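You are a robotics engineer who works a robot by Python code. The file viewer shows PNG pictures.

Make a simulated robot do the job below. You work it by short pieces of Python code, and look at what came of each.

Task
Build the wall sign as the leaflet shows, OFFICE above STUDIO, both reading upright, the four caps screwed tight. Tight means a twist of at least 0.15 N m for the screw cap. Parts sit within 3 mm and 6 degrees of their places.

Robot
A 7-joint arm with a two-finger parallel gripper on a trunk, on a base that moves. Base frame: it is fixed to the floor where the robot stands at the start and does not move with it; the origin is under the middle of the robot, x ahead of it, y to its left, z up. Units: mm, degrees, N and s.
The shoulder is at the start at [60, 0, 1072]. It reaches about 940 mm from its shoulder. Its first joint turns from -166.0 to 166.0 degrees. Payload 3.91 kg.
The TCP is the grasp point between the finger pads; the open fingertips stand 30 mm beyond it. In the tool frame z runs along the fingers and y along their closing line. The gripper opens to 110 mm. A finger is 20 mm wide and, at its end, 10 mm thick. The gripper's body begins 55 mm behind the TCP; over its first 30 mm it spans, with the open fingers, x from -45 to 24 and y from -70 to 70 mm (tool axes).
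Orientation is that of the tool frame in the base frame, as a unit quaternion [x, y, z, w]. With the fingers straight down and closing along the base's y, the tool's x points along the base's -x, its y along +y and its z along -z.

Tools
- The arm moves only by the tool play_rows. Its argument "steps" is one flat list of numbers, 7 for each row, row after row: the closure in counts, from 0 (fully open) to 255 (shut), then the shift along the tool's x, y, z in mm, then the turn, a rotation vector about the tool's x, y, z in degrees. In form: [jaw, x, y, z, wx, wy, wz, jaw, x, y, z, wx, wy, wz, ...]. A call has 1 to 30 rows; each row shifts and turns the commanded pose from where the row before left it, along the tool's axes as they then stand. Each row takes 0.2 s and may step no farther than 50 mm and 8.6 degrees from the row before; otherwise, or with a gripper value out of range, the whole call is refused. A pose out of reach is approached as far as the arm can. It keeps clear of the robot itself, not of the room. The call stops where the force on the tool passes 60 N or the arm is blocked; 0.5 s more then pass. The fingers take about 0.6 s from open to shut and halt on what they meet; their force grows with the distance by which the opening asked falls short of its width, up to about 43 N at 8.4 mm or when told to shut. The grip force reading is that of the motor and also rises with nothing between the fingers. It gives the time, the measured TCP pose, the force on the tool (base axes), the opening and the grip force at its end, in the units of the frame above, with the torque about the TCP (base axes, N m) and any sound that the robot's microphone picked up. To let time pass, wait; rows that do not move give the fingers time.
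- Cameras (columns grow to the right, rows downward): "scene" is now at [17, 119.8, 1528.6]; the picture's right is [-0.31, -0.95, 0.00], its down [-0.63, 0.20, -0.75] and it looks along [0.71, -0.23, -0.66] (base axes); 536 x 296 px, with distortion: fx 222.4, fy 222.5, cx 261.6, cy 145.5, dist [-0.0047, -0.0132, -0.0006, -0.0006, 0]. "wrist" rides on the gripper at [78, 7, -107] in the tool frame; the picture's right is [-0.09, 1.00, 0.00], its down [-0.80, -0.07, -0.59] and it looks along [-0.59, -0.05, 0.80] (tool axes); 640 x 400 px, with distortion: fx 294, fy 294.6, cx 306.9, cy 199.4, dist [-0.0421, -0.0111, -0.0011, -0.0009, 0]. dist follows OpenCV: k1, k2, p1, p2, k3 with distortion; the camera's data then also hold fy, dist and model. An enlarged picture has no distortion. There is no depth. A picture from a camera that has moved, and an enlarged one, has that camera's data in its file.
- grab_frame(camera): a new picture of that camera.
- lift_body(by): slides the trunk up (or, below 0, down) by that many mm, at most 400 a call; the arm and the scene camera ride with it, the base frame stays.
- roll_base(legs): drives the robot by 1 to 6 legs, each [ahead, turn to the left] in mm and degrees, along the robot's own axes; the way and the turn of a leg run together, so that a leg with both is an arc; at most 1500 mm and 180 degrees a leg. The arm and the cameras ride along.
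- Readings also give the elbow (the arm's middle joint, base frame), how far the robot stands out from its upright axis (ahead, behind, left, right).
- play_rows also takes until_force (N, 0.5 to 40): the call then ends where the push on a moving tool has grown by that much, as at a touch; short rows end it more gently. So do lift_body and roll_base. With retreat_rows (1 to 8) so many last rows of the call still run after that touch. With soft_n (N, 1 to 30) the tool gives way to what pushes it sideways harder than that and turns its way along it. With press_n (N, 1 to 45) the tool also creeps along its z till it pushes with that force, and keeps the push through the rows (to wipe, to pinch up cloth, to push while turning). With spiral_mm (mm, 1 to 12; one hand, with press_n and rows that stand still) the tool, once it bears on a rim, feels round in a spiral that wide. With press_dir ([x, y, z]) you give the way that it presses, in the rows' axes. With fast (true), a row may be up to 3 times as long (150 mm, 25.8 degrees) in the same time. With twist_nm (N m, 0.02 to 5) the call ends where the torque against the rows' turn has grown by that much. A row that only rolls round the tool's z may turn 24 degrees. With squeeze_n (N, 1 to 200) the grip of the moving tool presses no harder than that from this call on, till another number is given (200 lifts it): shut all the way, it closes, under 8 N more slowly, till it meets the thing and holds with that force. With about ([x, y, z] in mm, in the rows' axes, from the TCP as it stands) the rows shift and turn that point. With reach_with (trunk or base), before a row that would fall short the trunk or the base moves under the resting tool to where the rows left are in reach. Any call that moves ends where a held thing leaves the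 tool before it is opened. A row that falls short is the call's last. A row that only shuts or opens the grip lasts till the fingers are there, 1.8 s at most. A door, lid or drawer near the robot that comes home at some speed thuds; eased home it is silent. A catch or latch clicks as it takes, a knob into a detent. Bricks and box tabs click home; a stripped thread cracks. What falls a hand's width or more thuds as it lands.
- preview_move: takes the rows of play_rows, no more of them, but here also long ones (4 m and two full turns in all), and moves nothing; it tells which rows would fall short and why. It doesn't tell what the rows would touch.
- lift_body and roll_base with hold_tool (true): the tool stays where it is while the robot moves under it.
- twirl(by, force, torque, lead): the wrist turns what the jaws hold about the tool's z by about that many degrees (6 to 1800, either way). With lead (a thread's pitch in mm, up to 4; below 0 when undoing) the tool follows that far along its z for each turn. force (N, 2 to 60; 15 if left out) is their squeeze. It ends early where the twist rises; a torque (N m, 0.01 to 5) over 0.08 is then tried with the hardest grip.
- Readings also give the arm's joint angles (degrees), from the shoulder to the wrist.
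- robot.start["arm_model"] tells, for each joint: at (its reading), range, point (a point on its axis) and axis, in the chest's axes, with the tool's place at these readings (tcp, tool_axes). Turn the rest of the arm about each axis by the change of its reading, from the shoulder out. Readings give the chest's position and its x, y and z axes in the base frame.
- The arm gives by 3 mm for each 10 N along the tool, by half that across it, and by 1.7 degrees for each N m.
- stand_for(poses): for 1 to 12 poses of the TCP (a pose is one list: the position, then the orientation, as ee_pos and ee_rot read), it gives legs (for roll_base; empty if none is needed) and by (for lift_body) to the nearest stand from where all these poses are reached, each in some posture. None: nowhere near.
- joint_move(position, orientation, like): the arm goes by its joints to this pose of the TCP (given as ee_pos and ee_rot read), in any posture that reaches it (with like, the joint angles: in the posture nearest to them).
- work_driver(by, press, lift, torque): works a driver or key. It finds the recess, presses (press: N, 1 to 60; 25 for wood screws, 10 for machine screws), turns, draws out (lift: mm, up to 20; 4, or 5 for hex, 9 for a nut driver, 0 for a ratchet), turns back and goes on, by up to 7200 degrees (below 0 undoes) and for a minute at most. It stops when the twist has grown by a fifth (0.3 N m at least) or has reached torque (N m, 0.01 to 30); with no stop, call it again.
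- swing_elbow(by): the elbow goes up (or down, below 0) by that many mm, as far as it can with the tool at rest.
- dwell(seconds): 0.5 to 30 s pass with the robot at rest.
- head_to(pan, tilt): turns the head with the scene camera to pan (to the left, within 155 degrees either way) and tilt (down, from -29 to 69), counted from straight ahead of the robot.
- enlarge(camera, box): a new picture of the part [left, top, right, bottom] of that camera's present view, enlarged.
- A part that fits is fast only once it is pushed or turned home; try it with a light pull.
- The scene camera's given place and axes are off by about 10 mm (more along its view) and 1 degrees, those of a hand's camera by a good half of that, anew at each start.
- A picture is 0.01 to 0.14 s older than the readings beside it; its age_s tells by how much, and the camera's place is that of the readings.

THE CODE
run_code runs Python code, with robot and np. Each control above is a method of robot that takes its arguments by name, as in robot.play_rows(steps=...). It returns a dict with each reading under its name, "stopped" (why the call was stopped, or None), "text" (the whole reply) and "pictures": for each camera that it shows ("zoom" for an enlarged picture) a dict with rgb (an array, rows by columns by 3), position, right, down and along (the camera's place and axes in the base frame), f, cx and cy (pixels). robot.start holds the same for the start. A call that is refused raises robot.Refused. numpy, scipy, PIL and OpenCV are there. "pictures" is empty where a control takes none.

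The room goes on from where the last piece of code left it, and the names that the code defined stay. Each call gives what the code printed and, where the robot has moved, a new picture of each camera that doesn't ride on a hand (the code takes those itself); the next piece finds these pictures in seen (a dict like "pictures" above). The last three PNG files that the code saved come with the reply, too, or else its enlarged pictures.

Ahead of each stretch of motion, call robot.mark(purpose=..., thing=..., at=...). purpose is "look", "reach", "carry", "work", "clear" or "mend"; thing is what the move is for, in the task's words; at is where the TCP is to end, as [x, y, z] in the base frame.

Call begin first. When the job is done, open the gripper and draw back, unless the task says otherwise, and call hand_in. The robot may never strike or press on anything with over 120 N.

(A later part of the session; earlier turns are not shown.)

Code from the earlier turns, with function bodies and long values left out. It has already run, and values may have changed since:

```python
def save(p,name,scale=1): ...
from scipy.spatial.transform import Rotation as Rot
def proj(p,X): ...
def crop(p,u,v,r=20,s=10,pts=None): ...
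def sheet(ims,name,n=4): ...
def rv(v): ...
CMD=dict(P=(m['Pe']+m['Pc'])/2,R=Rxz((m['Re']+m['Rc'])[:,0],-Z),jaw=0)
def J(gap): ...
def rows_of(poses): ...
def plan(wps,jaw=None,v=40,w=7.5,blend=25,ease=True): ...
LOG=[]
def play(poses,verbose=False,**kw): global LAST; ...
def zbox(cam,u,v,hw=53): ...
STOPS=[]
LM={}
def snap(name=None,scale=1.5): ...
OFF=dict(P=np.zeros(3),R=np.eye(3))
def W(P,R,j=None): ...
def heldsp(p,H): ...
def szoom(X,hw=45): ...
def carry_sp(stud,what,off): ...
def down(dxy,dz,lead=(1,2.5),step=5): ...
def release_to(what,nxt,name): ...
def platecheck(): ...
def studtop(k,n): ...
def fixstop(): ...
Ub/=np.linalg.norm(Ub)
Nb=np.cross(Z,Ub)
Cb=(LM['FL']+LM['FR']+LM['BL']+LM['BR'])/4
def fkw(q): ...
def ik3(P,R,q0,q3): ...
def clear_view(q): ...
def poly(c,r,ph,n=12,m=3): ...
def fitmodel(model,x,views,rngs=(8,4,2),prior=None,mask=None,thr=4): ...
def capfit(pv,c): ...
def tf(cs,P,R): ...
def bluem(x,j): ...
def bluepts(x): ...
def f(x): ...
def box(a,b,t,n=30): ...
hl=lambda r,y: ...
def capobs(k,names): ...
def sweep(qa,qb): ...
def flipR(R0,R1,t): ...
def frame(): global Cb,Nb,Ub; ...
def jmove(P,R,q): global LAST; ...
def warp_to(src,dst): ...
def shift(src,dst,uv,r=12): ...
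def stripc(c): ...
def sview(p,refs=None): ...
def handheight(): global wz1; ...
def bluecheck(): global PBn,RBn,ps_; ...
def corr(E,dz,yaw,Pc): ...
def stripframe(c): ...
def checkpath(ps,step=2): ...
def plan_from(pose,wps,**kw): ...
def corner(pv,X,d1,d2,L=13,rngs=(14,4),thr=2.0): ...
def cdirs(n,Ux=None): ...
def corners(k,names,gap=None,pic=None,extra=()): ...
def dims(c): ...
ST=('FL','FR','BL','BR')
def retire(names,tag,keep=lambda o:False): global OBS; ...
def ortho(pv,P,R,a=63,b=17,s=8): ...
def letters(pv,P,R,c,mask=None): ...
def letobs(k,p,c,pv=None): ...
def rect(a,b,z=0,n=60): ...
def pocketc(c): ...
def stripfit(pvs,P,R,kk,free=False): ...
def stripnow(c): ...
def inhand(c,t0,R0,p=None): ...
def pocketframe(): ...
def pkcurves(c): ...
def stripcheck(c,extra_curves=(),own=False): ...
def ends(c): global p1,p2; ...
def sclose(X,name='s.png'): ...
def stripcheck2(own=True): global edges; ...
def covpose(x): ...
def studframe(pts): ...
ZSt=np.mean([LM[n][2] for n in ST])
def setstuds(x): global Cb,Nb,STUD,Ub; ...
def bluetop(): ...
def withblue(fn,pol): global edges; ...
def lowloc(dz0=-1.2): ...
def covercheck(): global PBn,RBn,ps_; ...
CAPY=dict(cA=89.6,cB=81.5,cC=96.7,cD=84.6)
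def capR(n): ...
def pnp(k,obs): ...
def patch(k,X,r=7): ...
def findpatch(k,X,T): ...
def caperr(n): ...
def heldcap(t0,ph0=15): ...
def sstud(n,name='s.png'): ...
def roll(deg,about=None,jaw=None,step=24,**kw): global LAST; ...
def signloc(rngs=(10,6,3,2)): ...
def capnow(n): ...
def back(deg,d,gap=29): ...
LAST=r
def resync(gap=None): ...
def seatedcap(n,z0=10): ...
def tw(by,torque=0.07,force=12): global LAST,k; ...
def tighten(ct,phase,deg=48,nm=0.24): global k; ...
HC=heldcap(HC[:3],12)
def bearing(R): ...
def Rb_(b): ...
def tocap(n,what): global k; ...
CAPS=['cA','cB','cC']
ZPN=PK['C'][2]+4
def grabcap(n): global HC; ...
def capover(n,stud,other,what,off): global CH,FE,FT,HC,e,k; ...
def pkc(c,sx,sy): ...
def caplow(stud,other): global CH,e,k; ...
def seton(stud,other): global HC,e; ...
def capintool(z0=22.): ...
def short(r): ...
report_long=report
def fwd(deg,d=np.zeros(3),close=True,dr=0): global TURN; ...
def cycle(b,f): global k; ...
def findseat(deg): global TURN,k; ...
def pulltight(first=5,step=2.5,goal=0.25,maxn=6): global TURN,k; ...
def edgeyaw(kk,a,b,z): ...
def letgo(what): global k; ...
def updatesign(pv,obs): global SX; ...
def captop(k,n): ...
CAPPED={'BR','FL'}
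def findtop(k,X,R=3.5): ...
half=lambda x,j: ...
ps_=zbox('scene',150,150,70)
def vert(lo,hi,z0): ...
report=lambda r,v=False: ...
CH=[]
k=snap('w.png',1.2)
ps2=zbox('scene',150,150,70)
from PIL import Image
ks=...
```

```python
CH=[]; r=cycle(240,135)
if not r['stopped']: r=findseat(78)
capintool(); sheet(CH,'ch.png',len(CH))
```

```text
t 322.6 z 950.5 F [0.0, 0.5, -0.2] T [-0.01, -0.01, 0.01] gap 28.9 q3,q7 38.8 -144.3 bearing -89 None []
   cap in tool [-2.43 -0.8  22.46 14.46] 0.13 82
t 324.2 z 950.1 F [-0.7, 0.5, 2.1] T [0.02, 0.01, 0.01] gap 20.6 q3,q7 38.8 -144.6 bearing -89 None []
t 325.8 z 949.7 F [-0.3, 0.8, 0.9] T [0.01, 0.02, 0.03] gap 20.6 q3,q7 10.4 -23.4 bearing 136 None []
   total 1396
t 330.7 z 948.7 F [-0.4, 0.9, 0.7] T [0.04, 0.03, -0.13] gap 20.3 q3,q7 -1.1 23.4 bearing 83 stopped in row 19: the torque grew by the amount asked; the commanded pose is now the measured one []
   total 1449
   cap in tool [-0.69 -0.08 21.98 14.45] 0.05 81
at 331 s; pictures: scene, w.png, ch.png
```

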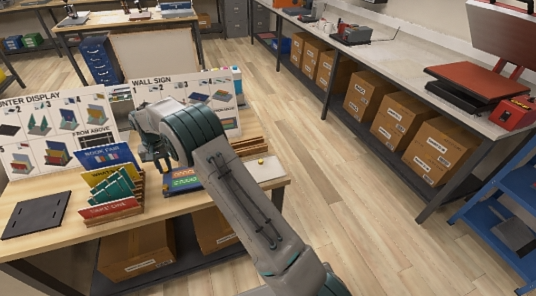

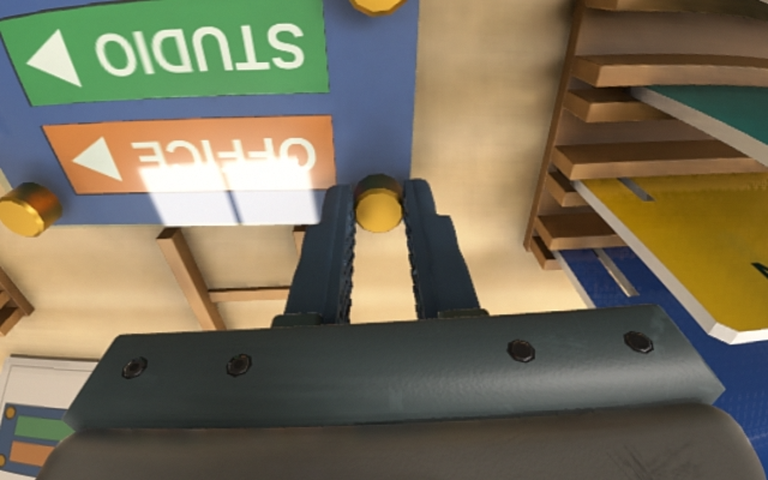

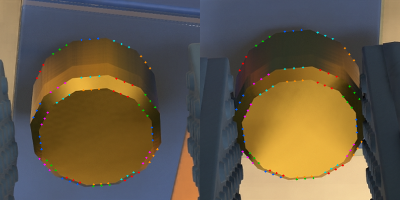

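```python
for c_,r_ in LOG:
    if 258<r_['clock']<276: print(r_['clock'],r_['ee_pos'],round(bearing(Rot.from_quat(r_['ee_rot']).as_matrix()),1),round(bearing(c_['R']),1),r_['wrist_force'],r_['ft_torque'],r_['finger_gap'])
print(LAST['text'])
```

```text
258.5 [958.8, -86.5, 950.6] -89.7 -89.8 [-0.8, -0.3, 0.4] [-0.02, 0.02, 0.0] 29.3
259.5 [958.4, -86.5, 950.3] -88.5 -88.2 [-1.6, -2.3, 1.4] [0.0, -0.04, 0.03] 20.8
268.5 [958.2, -87.1, 949.7] 58.9 58.2 [-2.0, -1.3, 8.5] [0.05, 0.11, 0.21] 20.6
269.3 [958.2, -87.2, 949.7] 56.1 55.7 [-0.2, 0.0, 8.5] [0.12, 0.06, 0.07] 20.6
269.8 [958.2, -87.1, 949.7] 54.3 53.2 [-1.1, 1.4, 8.5] [0.07, 0.07, 0.22] 20.6
270.2 [958.2, -87.2, 949.6] 51.7 50.7 [-1.9, 1.9, 7.5] [0.04, 0.05, 0.18] 20.6
270.6 [958.0, -87.4, 949.4] 49.1 48.2 [-0.8, 0.8, 8.0] [0.06, 0.04, 0.18] 20.4
271.2 [957.9, -87.4, 949.4] 46.7 45.7 [-0.7, 2.1, 7.1] [0.04, 0.07, 0.27] 20.3
271.8 [958.7, -87.9, 949.2] 42.6 41.7 [-0.6, 0.7, 5.5] [0.06, 0.02, 0.29] 20.3
272.6 [958.3, -86.9, 950.0] 42.6 42.0 [-0.5, 0.2, 0.9] [0.01, -0.01, 0.0] 30.5
clock: 330.7
ee_pos: [944.1, -158.3, 948.7]
ee_rot: [0.747, 0.665, 0.001, 0.001]
wrist_force: [-0.4, 0.9, 0.7]
ft_torque: [0.04, 0.03, -0.13]
finger_gap: 20.3
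gripper_force: 41.7
joint angles: [-27.1, 50.1, -1.1, 68.4, 1.0, 61.5, 23.4]
elbow: [847.1, 152.5, 1287.7]
joints allow a turn about the tool's z of: [170.0, -220.0]
trunk travel left (down, up): [-518.0, 92.0]
robot x, y, heading: [758.7, 513.5, -99.1]
stands out: [689.0, 257.0, 343.0, 258.0]
chest position: [761.3, 511.6, 1073.1]
chest axes: [[-0.1591, -0.9873, 0.0], [0.9873, -0.1591, -0.0001], [0.0001, -0.0001, 1.0]]
head pan, tilt: [-17.9, 41.4]
stopped in row 19: the torque grew by the amount asked; the commanded pose is now the measured one
at 331 s; pictures: none, as the robot has not moved
```

```python
k0=k; CH=[]; r=pulltight(first=14,step=4,goal=0.26,maxn=3); print(r['text'])
```

```text
t 331.7 z 948.5 F [-0.7, -0.4, 4.2] T [0.0, 0.02, 0.22] gap 20.3 q3,q7 -4.0 35.2 bearing 70 None []
t 332.1 z 948.4 F [-1.0, 0.1, 5.1] T [0.04, 0.04, 0.23] gap 20.3 q3,q7 -4.8 38.6 bearing 66 None []
t 332.7 z 948.3 F [-1.2, 0.5, 5.7] T [0.0, 0.01, 0.31] gap 20.3 q3,q7 -5.7 42.1 bearing 62 None []
   cap in tool [-0.13 -0.05 21.27  3.71] 0.09 77
total 1470.7059764103712
clock: 332.7
ee_pos: [943.9, -158.6, 948.3]
ee_rot: [0.856, 0.517, 0.0, 0.002]
wrist_force: [-1.2, 0.5, 5.7]
ft_torque: [0.0, 0.01, 0.31]
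finger_gap: 20.3
gripper_force: 42.0
joint angles: [-29.6, 50.3, -5.7, 68.3, 5.0, 61.5, 42.1]
elbow: [858.5, 154.0, 1286.2]
joints allow a turn about the tool's z of: [150.0, -240.0]
trunk travel left (down, up): [-518.0, 92.0]
robot x, y, heading: [758.7, 513.5, -99.0]
stands out: [688.0, 257.0, 347.0, 258.0]
chest position: [761.7, 512.4, 1072.0]
chest axes: [[-0.159, -0.9873, 0.0004], [0.9873, -0.159, 0.0001], [-0.0001, 0.0004, 1.0]]
head pan, tilt: [-17.9, 41.4]
at 333 s; pictures: scene, w.png
```

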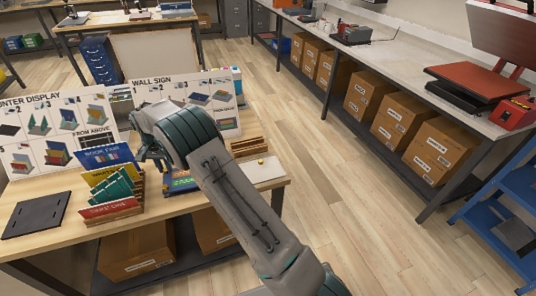

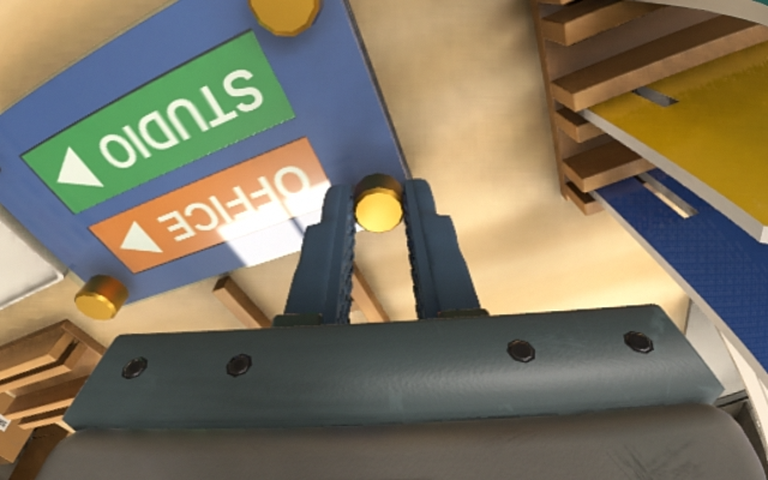

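```python
print(CAPY,LM['cB'],CAPS); assert CAPY['cB']+90>55
CAPPED.add('BL'); letgo('third cap'); report=report_long; CH=[]; tocap('cB','fourth cap'); sheet(CH,'ch.png',len(CH))
```

```text
{'cA': 89.6, 'cB': 81.5, 'cC': 66.7, 'cD': 84.6} [594.05 -67.   897.06] ['cB']
t 333.3 z 949.9 F [-0.2, -1.0, 1.2] T [0.02, 0.01, 0.0] gap 30.5 q3,q7 -5.8 42.7 bearing 62 None []
t 337.0 pos [592.9, -66.0, 936.8] err [-1.15  1.    0.8 ] [-0.24 -0.1  -0.22] F [0.1, -0.6, 1.2] T [-0.01, 0.0, 0.01] gap 30.5 0.0 q [19.9, 38.4, 16.8, 95.5, -13.8, 47.9, -87.7] chest [761.7, 512.1, 1072.0] stop None
  | joints allow a turn about the tool's z of: [310.0, -120.0]
cB [9.58 8.02] [ 0.48 -0.52] 0.1
rms 0.4 finger 0.62 TM [  76.19    3.8  -100.46] rot [0.4  0.31 0.27] k% [-0.   -0.13 -0.02] scene [ 6.08 12.04 17.21  0.83 -0.01 -0.33  0.35]
outliers []
OFF [-1.48  1.64  0.49] [-0.21 -0.06 -0.24]
[592.57 -65.35 936.49] [594.09 -67.04 897.12]
at 337 s; pictures: scene, w.png, ch.png
```

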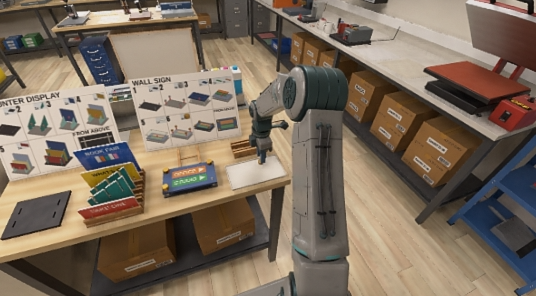

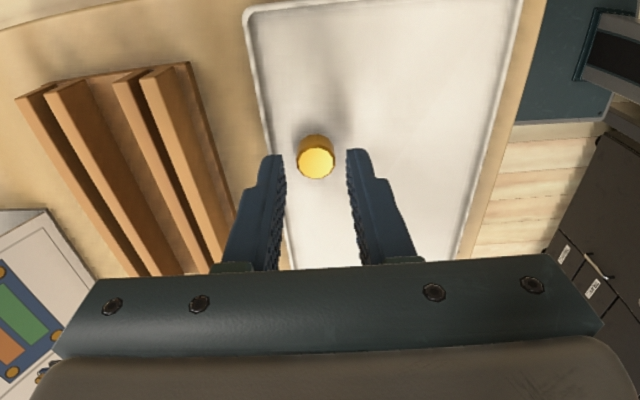

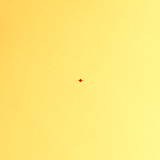

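```python
ps_=szoom(Cb,45); pv=sview(ps_); save(ps_,'s.png',2)
CH=[]
for n in ST:
    X=np.r_[STUD[n][:2],ZPN+15 if n in CAPPED else ZSt]; uv=proj(pv,X)[0]; print(n,uv); CH.append(crop(ps_,*uv,r=30,s=5,pts=uv))
sheet(CH,'ch.png',4)
```

```text
scene shift [0.64 0.06] 3
FL [123.5  214.13]
FR [403.15 170.54]
BL [131.31 114.73]
BR [390.09  69.29]
at 337 s; pictures: s.png, ch.png
```

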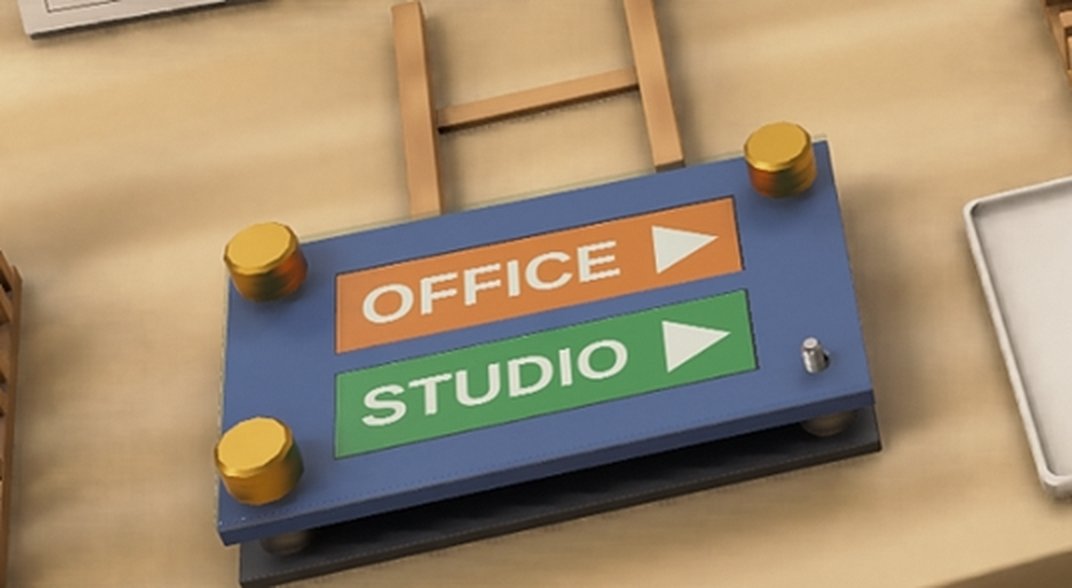

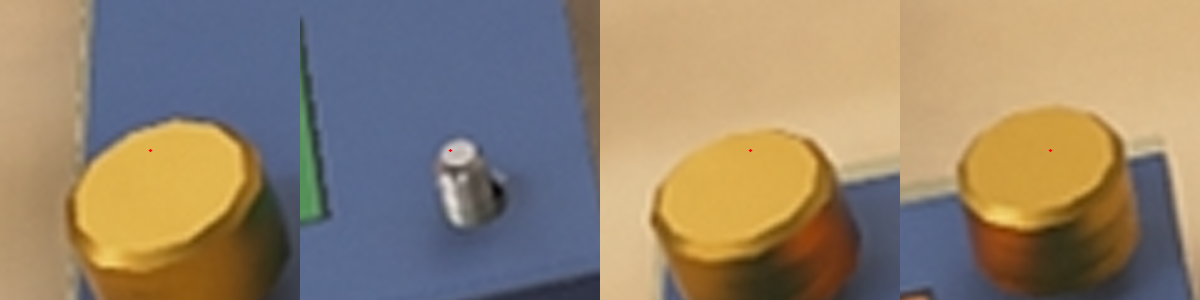

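```python
dd={'FL':(2.4,7.0),'FR':(1.8,.8),'BL':(-2.4,7.4),'BR':(-2.2,1.2)}; obs={}
for n in ST:
    z_=ZPN+15 if n in CAPPED else ZSt; obs[n]=(proj(pv,np.r_[STUD[n][:2],z_])[0]+dd[n],z_)
updatesign(pv,obs); print(STUD)
grabcap('cB')
```

```text
[ 871.54 -108.86  -12.79] -> [ 872.25 -105.59  -10.97] [ 0.36  0.15 -0.27 -0.07  0.07 -0.2  -0.16  0.12]
{'FL': array([958.4 , -81.54, 919.18]), 'FR': array([801.32, -51.1 , 919.18]), 'BL': array([ 943.18, -160.08,  919.18]), 'BR': array([ 786.1 , -129.64,  919.18])}
t 338.7 pos [595.0, -68.5, 919.4] err [-0.57  0.18  0.98] [-0.2   0.05  0.  ] F [0.0, -0.5, 3.0] T [0.0, 0.0, -0.01] gap 21.0 19.1 q [19.1, 40.3, 16.2, 95.4, -14.8, 46.4, -87.2] chest [761.8, 512.1, 1072.0] stop None
  | joints allow a turn about the tool's z of: [310.0, -120.0]
cap in hand [-0.37 -0.06 21.9  15.6  -0.56] (0.14, 75)
at 339 s; pictures: scene, h.png
```

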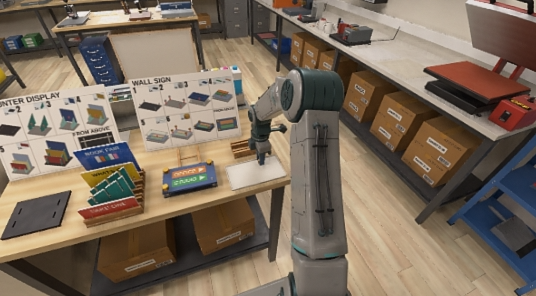

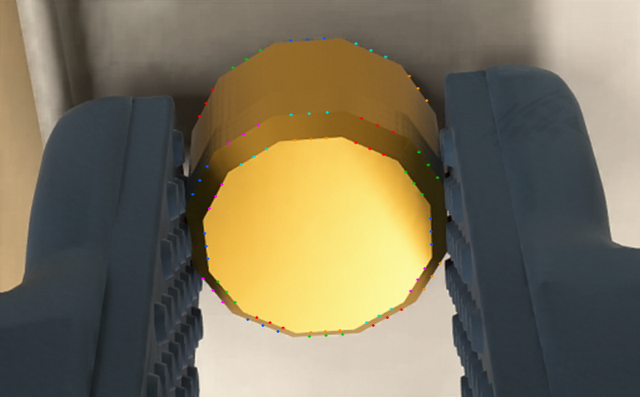

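```python
OFF.update(P=np.array([-1.8,1.0,0.]),R=np.eye(3)); Rk=capR('cB'); tg=STUD['FR']+[0,0,34]-Rk@(HC[:3]+[0,0,15]); P=CMD['P']
robot.mark(purpose='carry',thing='fourth cap',at=list(np.round(tg-[0,0,37])))
play(plan([W([P[0],P[1],992],Rk),W(tg,Rk)],v=34,blend=25)); k=snap('w.png',1.2); CH=[]
pnp(k,[findtop(k,STUD[m_],4) for m_ in ['FR','BR']]); HC=heldcap(HC[:3]); e=caperr('FR'); sheet(CH,'ch.png',len(CH))
```

```text
t 341.4 pos [802.1, -52.7, 991.5] err [-0.67 -0.71  1.42] [-0.01 -0.11 -0.1 ] F [0.2, -0.4, 0.5] T [0.0, 0.0, 0.0] gap 21.0 19.4 q [1.0, 29.6, 20.7, 101.2, -12.7, 51.4, -65.2] chest [761.7, 511.9, 1072.0] stop None
  | joints allow a turn about the tool's z of: [300.0, -140.0]
cap BR [ 786.91 -129.77    9.44    3.14] 0.01
pnp [-1.29  0.87  1.03 -0.01  0.01  0.05] 0.6 2
OFF [-2.22 -0.42  1.81] [-0.04 -0.05 -0.15]
cap in hand [-0.45 -0.07 22.02 15.66 -0.83] (0.23, 79)
cap bottom minus stud top [-0.1  -1.51 35.69]
at 341 s; pictures: scene, w.png, h.png, ch.png
```

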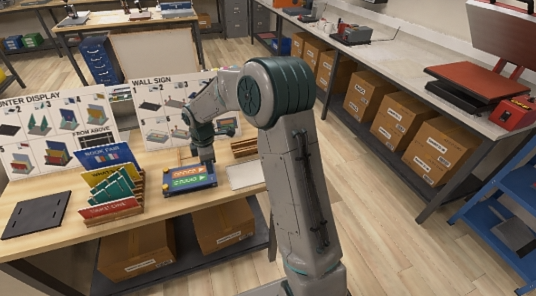

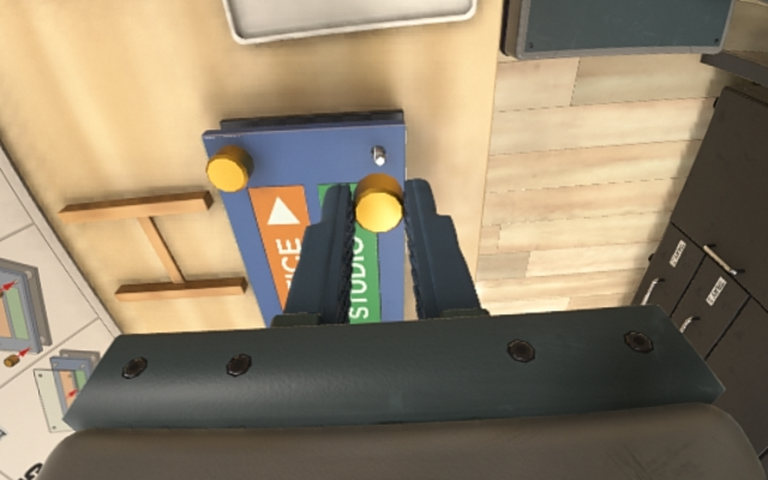

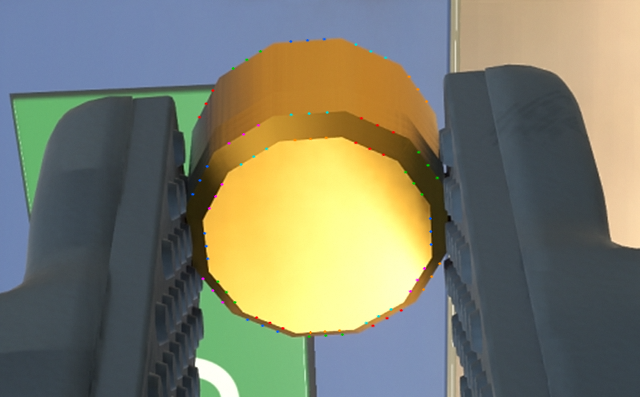

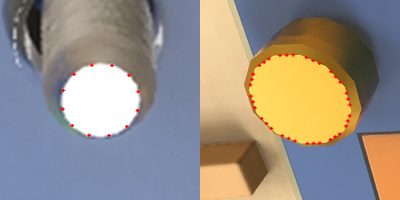

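```python
FE=[Cb-94.5*Ub+s_*54.5*Nb-[0,0,37] for s_ in (1,-1)]+[Cb-94.7*Ub+s_*54.7*Nb-[0,0,11] for s_ in (1,-1)]; print(FE); FT=[patch(k,X)[0] for X in FE]
play(plan([(CMD['P']-e*[.7,.7,1]+[0,0,2.8],None)],v=20)); caplow('FR',['BR'])
```

```text
[array([789.85, -34.11, 882.18]), array([ 769.11, -141.12,  882.18]), array([789.69, -33.87, 908.18]), array([ 768.88, -141.28,  908.18])]
t 342.6 pos [802.0, -51.2, 956.8] err [-0.84 -0.26 -0.38] [-0.01 -0.11 -0.1 ] F [0.0, 0.6, 0.0] T [0.0, -0.01, 0.0] gap 21.0 19.7 q [0.2, 32.6, 19.7, 102.9, -14.2, 46.9, -64.0] chest [761.9, 511.9, 1072.0] stop None
  | joints allow a turn about the tool's z of: [300.0, -150.0]
cap BR [ 786.99 -128.62    9.46    3.16] 0.06
patch [0.88 0.12] 0.99
patch [1.25 0.5 ] 0.94
patch [0.88 0.  ] 0.87
patch [1.25 0.5 ] 0.95
pnp [-1.27 -0.11  0.92  0.01 -0.   -0.11] 1.3 5
OFF [-2.01 -0.57  0.7 ] [ 0.01 -0.07 -0.28]
cap bottom minus stud top [ 0.2  -0.58  1.69]
at 343 s; pictures: scene, ch.png
```

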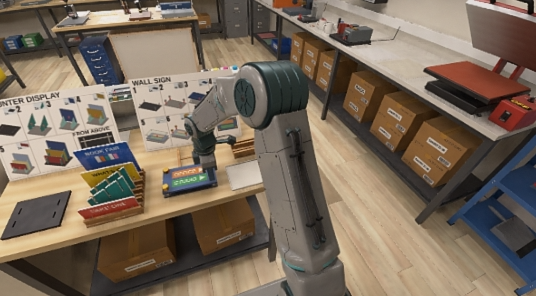

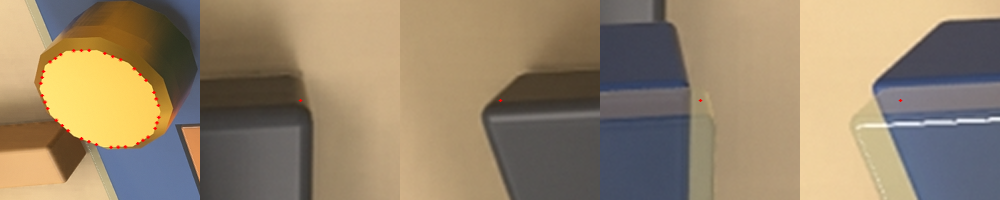

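```python
seton('FR',['BR'])
```

```text
t 344.1 pos [800.5, -52.0, 953.5] err [-2.16 -1.58  3.  ] [-0.01 -0.11 -0.1 ] F [0.5, 1.0, -2.9] T [0.03, 0.01, -0.05] gap 20.9 19.3 q [0.1, 32.8, 19.6, 103.2, -14.3, 46.4, -63.9] chest [760.4, 511.6, 1072.5] stop stopped in row 5: the force on the tool changed by as much as was asked; the commanded pose now lies on the row's line, as far along as the tool got
  | joints allow a turn about the tool's z of: [300.0, -140.0]
  | stopped in row 5: the force on the tool changed by as much as was asked; the commanded pose now lies on the row's line, as far along as the tool got
cap BR [ 786.14 -129.08    9.43    3.26] 0.04
patch [-0.12 -0.5 ] 0.99
patch [0.5 0. ] 0.93
patch [-0.38 -0.5 ] 0.87
patch [0.25 0.38] 0.94
pnp [-0.33  0.41  1.26  0.03  0.01 -0.21] 1.0 5
OFF [-2.05 -0.42  0.81] [ 0.02 -0.04 -0.37]
cap bottom minus stud top [-0.05  0.11 -2.59]
cap in hand [-0.65 -0.08 22.08 14.95 -0.53] (0.18, 80)
cap bottom minus stud top [ 0.08  0.08 -2.65]
at 344 s; pictures: scene, ch.png, h.png
```

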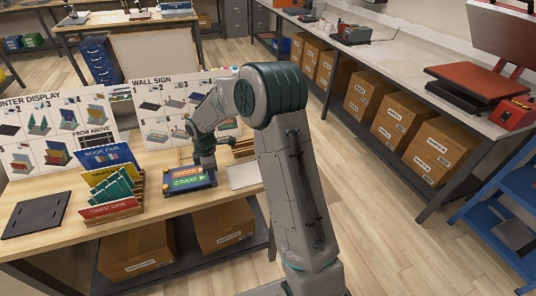

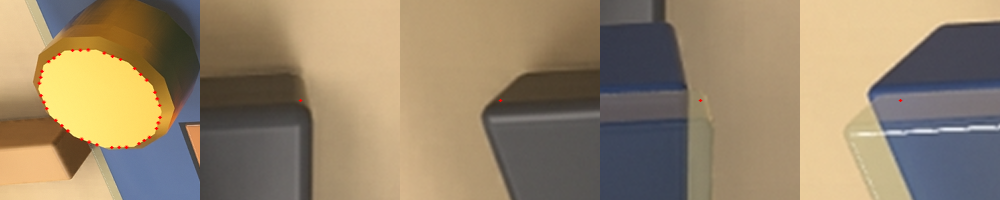

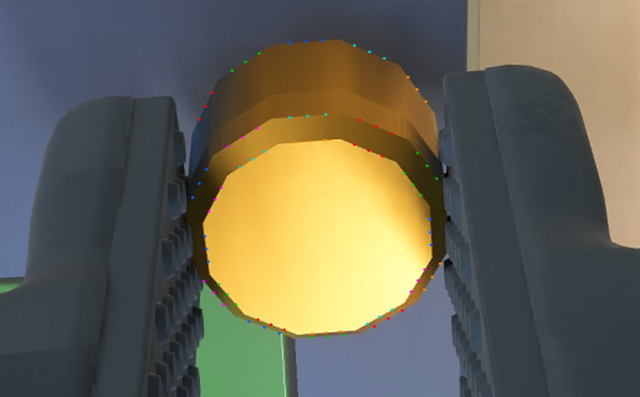

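```python
robot.mark(purpose='work',thing='fourth cap',at=list(np.round(np.array(LAST['ee_pos'])-[0,0,4])))
report=lambda r,v=False:short(r)
b0=bearing(CMD['R']); r=play([(CMD['P']-[0,0,1.2],CMD['R']@rv([0,0,6+24*i]),255) for i in range(8)],twist_nm=0.16)
TURN=(b0-bearing(Rot.from_quat(r['ee_rot']).as_matrix()))%360; print(TURN); k=snap(); CH=[]; capintool()
if not r['stopped'] and np.linalg.norm(r['wrist_force'])<8:
    r=cycle(270,270); k=snap('w.png',1.2); capintool()
sheet(CH,'ch.png',len(CH))
```

```text
t 346.1 z 953.1 F [-0.9, -0.3, -0.5] T [-0.03, 0.05, 0.01] gap 20.9 q3,q7 -22.5 84.7 bearing -3 None []
174.1352556697419
   cap in tool [-0.49 -0.06 21.85 14.57] 0.06 77
t 349.4 z 951.3 F [0.2, 0.1, -0.6] T [0.02, 0.01, 0.0] gap 28.7 q3,q7 43.3 -144.8 bearing -92 None []
   cap in tool [-1.23 -0.24 20.94 15.01] 0.18 81
t 350.5 z 951.6 F [-1.0, 0.0, -1.3] T [0.02, -0.01, -0.04] gap 21.0 q3,q7 43.3 -144.4 bearing -93 None []
t 353.4 z 951.8 F [-0.5, 0.2, 0.4] T [0.0, 0.04, 0.01] gap 21.0 q3,q7 -21.3 85.4 bearing -3 None []
   total 444
   cap in tool [-0.06 -0.07 21.83 13.95] 0.18 76
at 353 s; pictures: scene, w.png, ch.png
```

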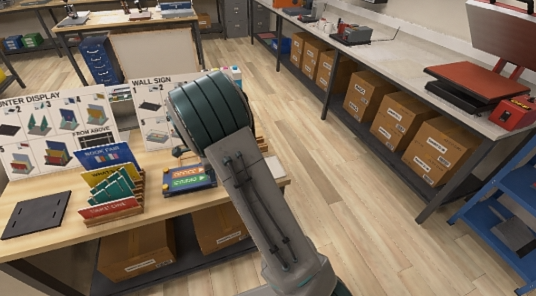

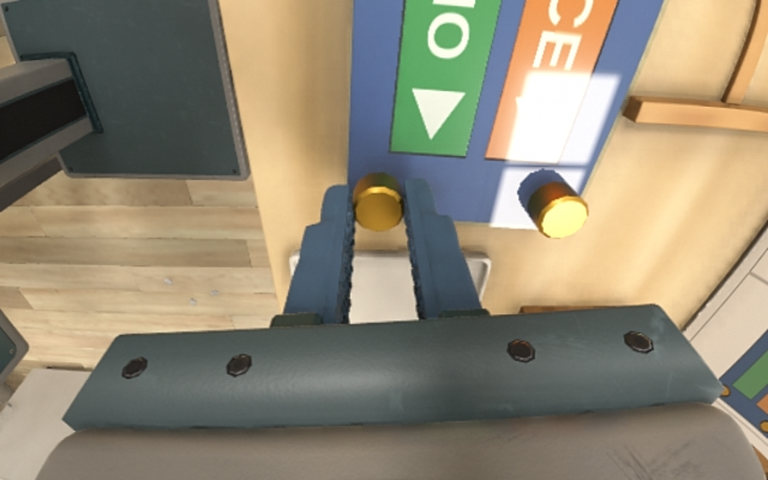

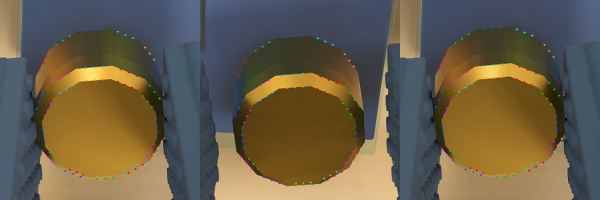

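```python
CH=[]
for d_ in (270,270,270):
    r=cycle(d_,d_)
    if r['stopped'] or np.linalg.norm(r['wrist_force'])>10: break
k=snap('w.png',1.2); capintool(); sheet(CH,'ch.png',len(CH)); print(LAST['ee_pos'])
```

```text
t 356.7 z 951.7 F [-0.3, -0.7, 0.5] T [-0.01, 0.03, 0.0] gap 28.8 q3,q7 42.6 -144.9 bearing -93 None []
   cap in tool [-3.38 -0.01 22.37 14.28] 0.06 17
t 357.7 z 951.4 F [-0.6, -0.3, 0.6] T [0.01, -0.02, -0.07] gap 21.2 q3,q7 42.6 -144.8 bearing -93 None []
t 361.0 z 950.9 F [-0.3, 1.6, -1.8] T [-0.02, -0.04, -0.03] gap 21.2 q3,q7 -21.8 84.5 bearing -3 None []
   total 714
t 364.5 z 951.8 F [0.1, 0.2, 0.0] T [-0.03, -0.01, 0.03] gap 29.1 q3,q7 43.5 -144.2 bearing -93 None []
   cap in tool [-3.02  0.24 21.97 12.84] 0.08 9
t 366.1 z 951.5 F [-0.3, -0.1, 3.4] T [0.02, 0.0, -0.01] gap 21.2 q3,q7 43.5 -144.3 bearing -93 None []
t 369.0 z 951.9 F [1.0, 0.2, -0.1] T [0.07, -0.02, -0.01] gap 21.2 q3,q7 -21.3 85.2 bearing -3 None []
   total 984
t 372.4 z 951.0 F [0.2, -0.7, -0.2] T [0.0, 0.04, -0.01] gap 29.1 q3,q7 42.9 -145.3 bearing -92 None []
   cap in tool [-3.67  0.43 23.31 12.8 ] 0.24 18
t 373.4 z 950.8 F [-0.1, 0.0, 0.6] T [0.03, 0.02, 0.03] gap 21.1 q3,q7 42.9 -145.4 bearing -92 None []
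t 376.3 z 949.8 F [1.7, -0.6, -1.2] T [0.06, -0.09, -0.01] gap 21.1 q3,q7 -21.9 84.8 bearing -3 None []
   total 1254
   cap in tool [-1.38 -0.04 22.29 11.92] 0.17 81
[801.3, -49.6, 949.8]
at 376 s; pictures: scene, w.png, ch.png
```

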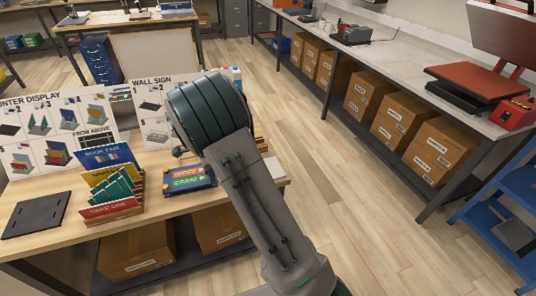

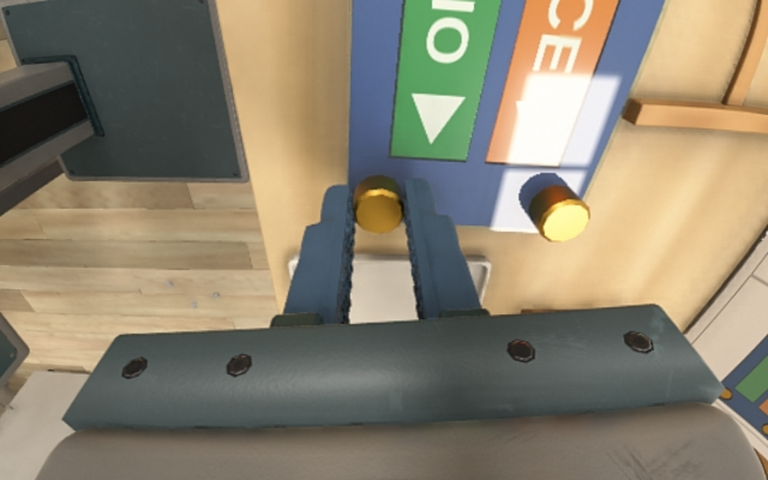

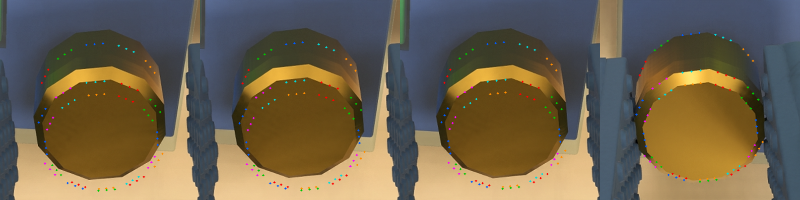

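```python
CH=[]; r=cycle(240,140)
if not r['stopped']: r=findseat(81)
capintool(); sheet(CH,'ch.png',len(CH))
```

```text
t 379.5 z 950.3 F [-0.4, -0.1, 1.0] T [0.01, 0.01, 0.0] gap 29.1 q3,q7 36.6 -118.8 bearing -122 None []
   cap in tool [ 0.45 -1.71 22.63 12.  ] 0.15 82
t 380.7 z 950.3 F [-0.7, 0.4, -0.3] T [-0.05, -0.04, -0.05] gap 21.5 q3,q7 37.4 -121.4 bearing -119 None []
t 382.4 z 948.7 F [-3.1, 2.1, -1.3] T [0.06, 0.03, 0.02] gap 21.5 q3,q7 3.3 -2.1 bearing 100 None []
   total 1394
t 387.4 z 948.6 F [-1.2, 1.1, 0.8] T [0.05, 0.06, -0.11] gap 20.9 q3,q7 -10.0 45.0 bearing 44 stopped in row 20: the torque grew by the amount asked; the commanded pose is now the measured one []
   total 1450
   cap in tool [ 0.05 -0.02 22.37 14.68] 0.19 82
at 387 s; pictures: scene, w.png, ch.png
```

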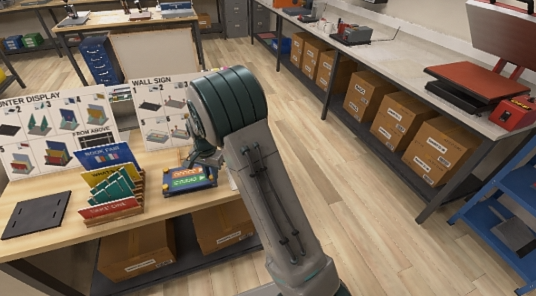

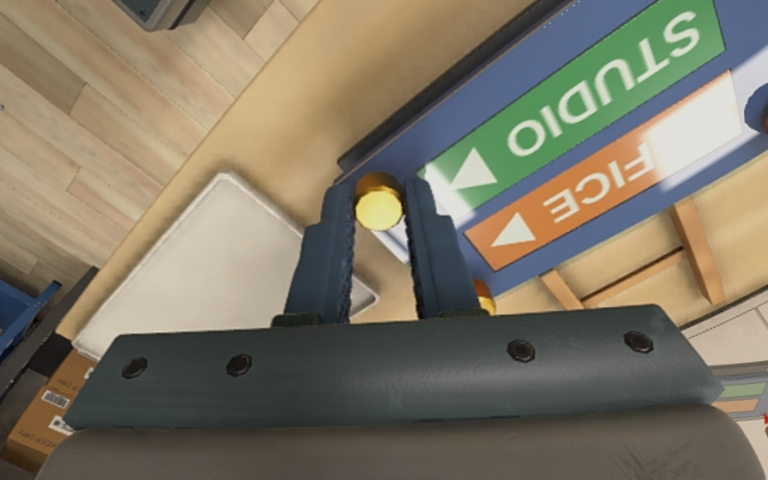

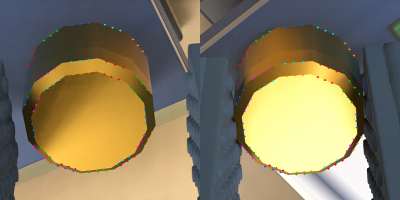

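```python
k0=k; CH=[]; r=pulltight(first=17,step=4,goal=0.27,maxn=3); sheet(CH,'ch.png',len(CH))
```

```text
t 388.4 z 948.7 F [-2.4, 2.8, 8.1] T [0.1, 0.03, 0.22] gap 20.8 q3,q7 -14.0 58.8 bearing 28 None []
t 389.0 z 948.5 F [-1.5, 2.8, 6.0] T [0.06, 0.05, 0.18] gap 20.7 q3,q7 -15.1 62.5 bearing 24 None []
t 389.4 z 948.3 F [-1.6, 2.1, 8.6] T [0.04, 0.01, 0.17] gap 20.7 q3,q7 -16.1 65.6 bearing 21 None []
t 390.0 z 949.5 F [-3.4, 1.3, 5.1] T [0.07, 0.02, 0.27] gap 20.5 q3,q7 -17.0 69.1 bearing 16 None []
   cap in tool [ 0.18 -0.07 21.24 26.28] 0.11 79
total 1479.209309972341
at 390 s; pictures: scene, w.png, ch.png
```

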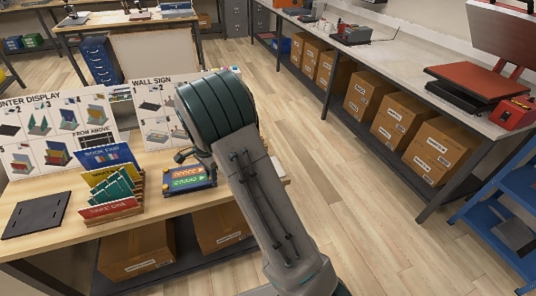

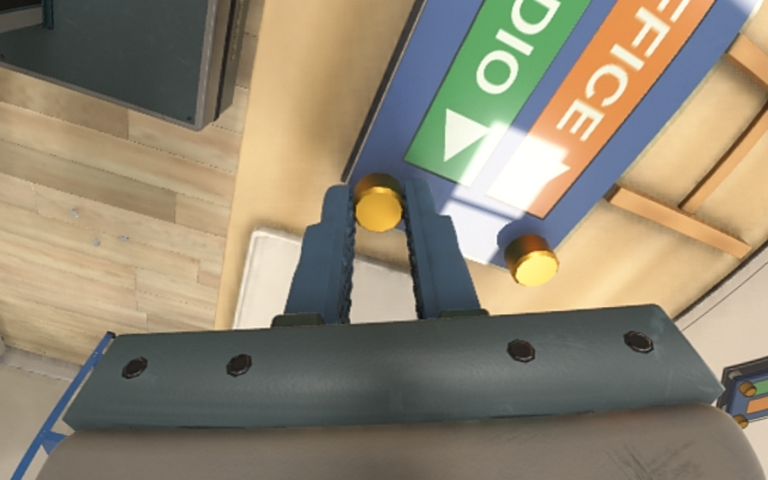

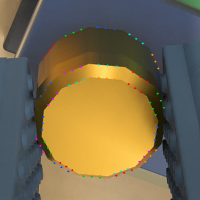

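```python
CAPPED.add('FR'); letgo('fourth cap'); report=report_long
P=CMD['P']; b0=bearing(CMD['R']); Q=np.array([630.,20.,1060.])
robot.mark(purpose='clear',thing='wall sign',at=list(Q))
poses=plan([([P[0],P[1],995],Rb_(b0+6),J(30)),(Q,Rb_(130),0)],v=36,w=8.4,blend=18)
print(robot.preview_move(steps=rows_of(poses))['text'])
r=play(poses); k=snap('w.png',1.5)
ps_=szoom(Cb,45); save(ps_,'s.png',2)
```

```text
t 391.0 z 949.6 F [-1.3, -0.8, 0.4] T [0.0, -0.01, -0.01] gap 30.6 q3,q7 -16.8 68.8 bearing 16 None []
every row is in reach
t 394.9 pos [631.7, 19.9, 1061.7] err [ 1.7 -0.1  1.7] [-0.01  0.26 -0.16] F [1.2, 0.2, -0.4] T [-0.01, 0.0, 0.0] gap 109.5 0.0 q [6.0, 15.4, -0.5, 108.2, -0.2, 56.4, -55.3] chest [762.2, 512.4, 1072.1] stop None
  | joints allow a turn about the tool's z of: [280.0, -170.0]
at 395 s; pictures: scene, w.png, s.png
```

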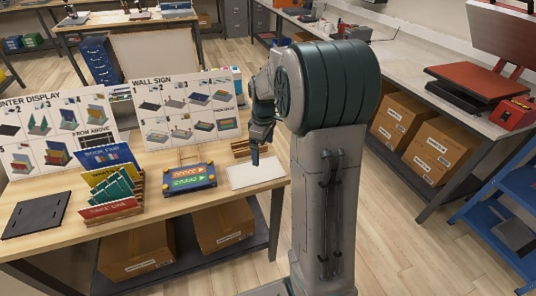

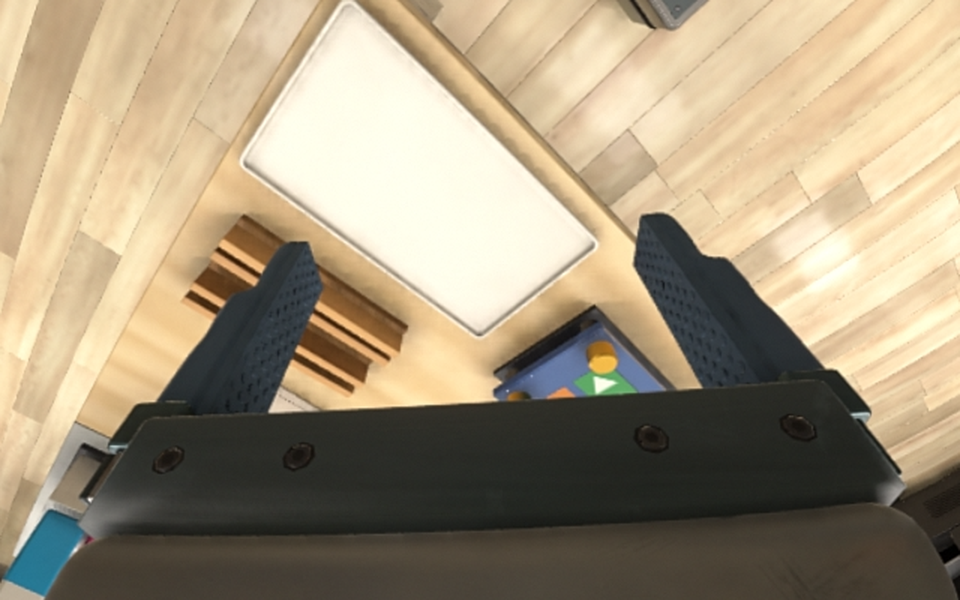

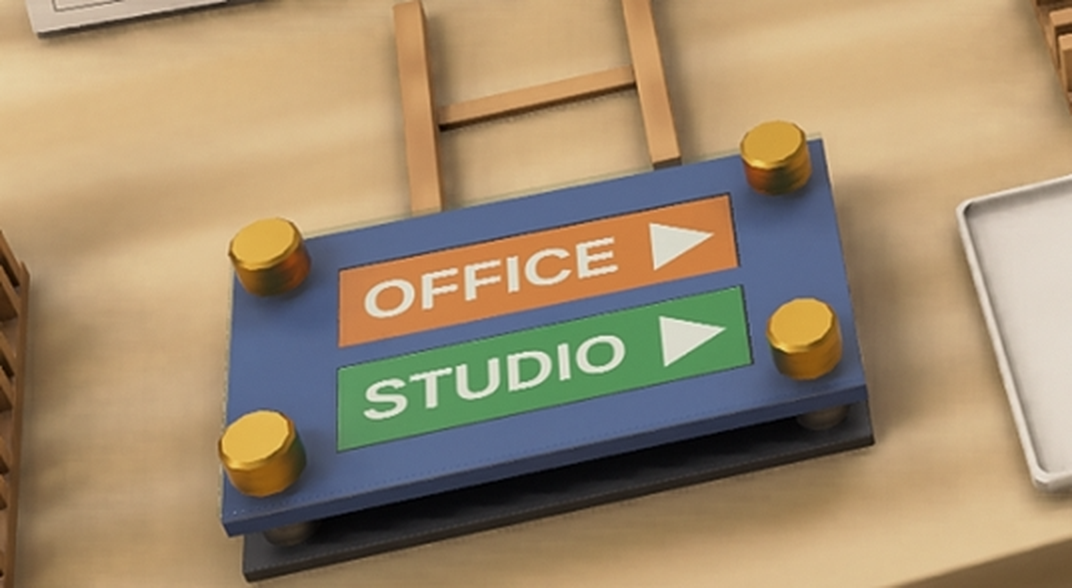

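```python
save(zbox('scene',188,108,72),'a.png',2); save(zbox('scene',150,165,150),'b.png',2); save(zbox('scene',222,120,26),'c.png',1.5)
```

```text
at 395 s; pictures: a.png, b.png, c.png
```

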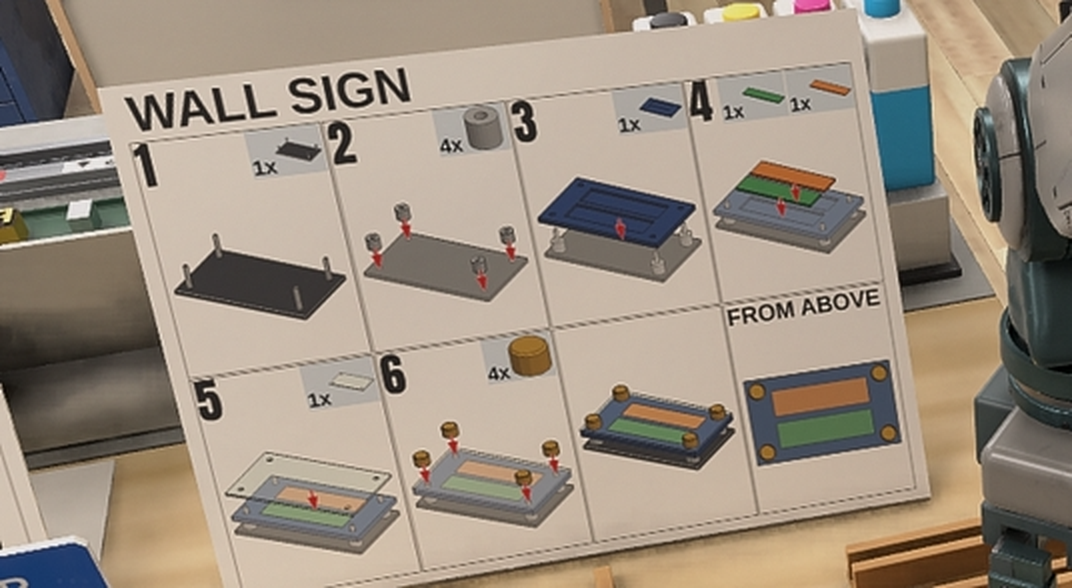

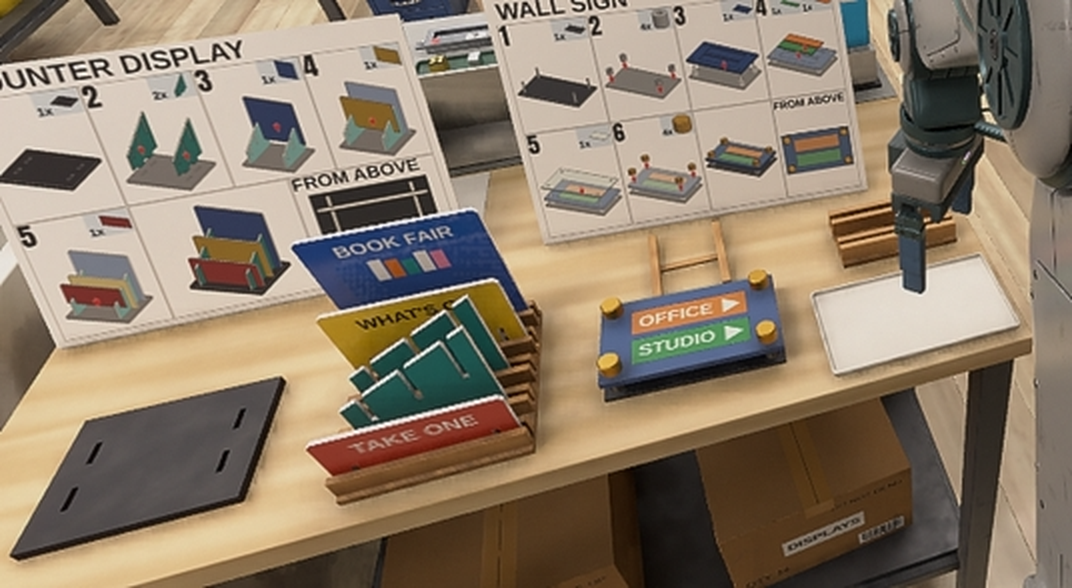

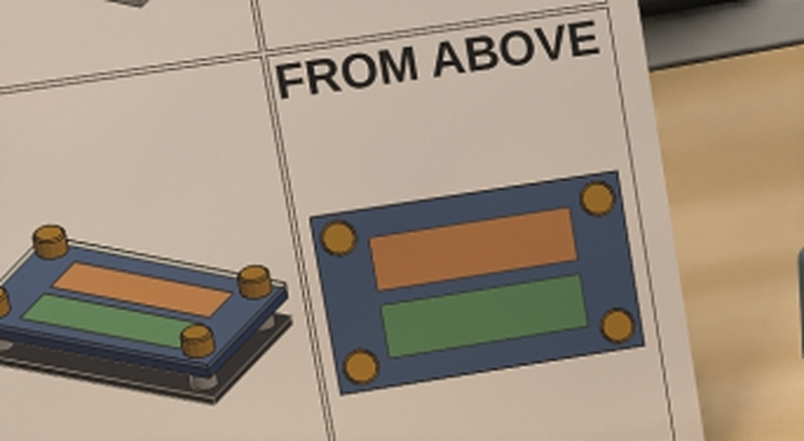

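Request:
hand_in()

```text
Handed in.
```

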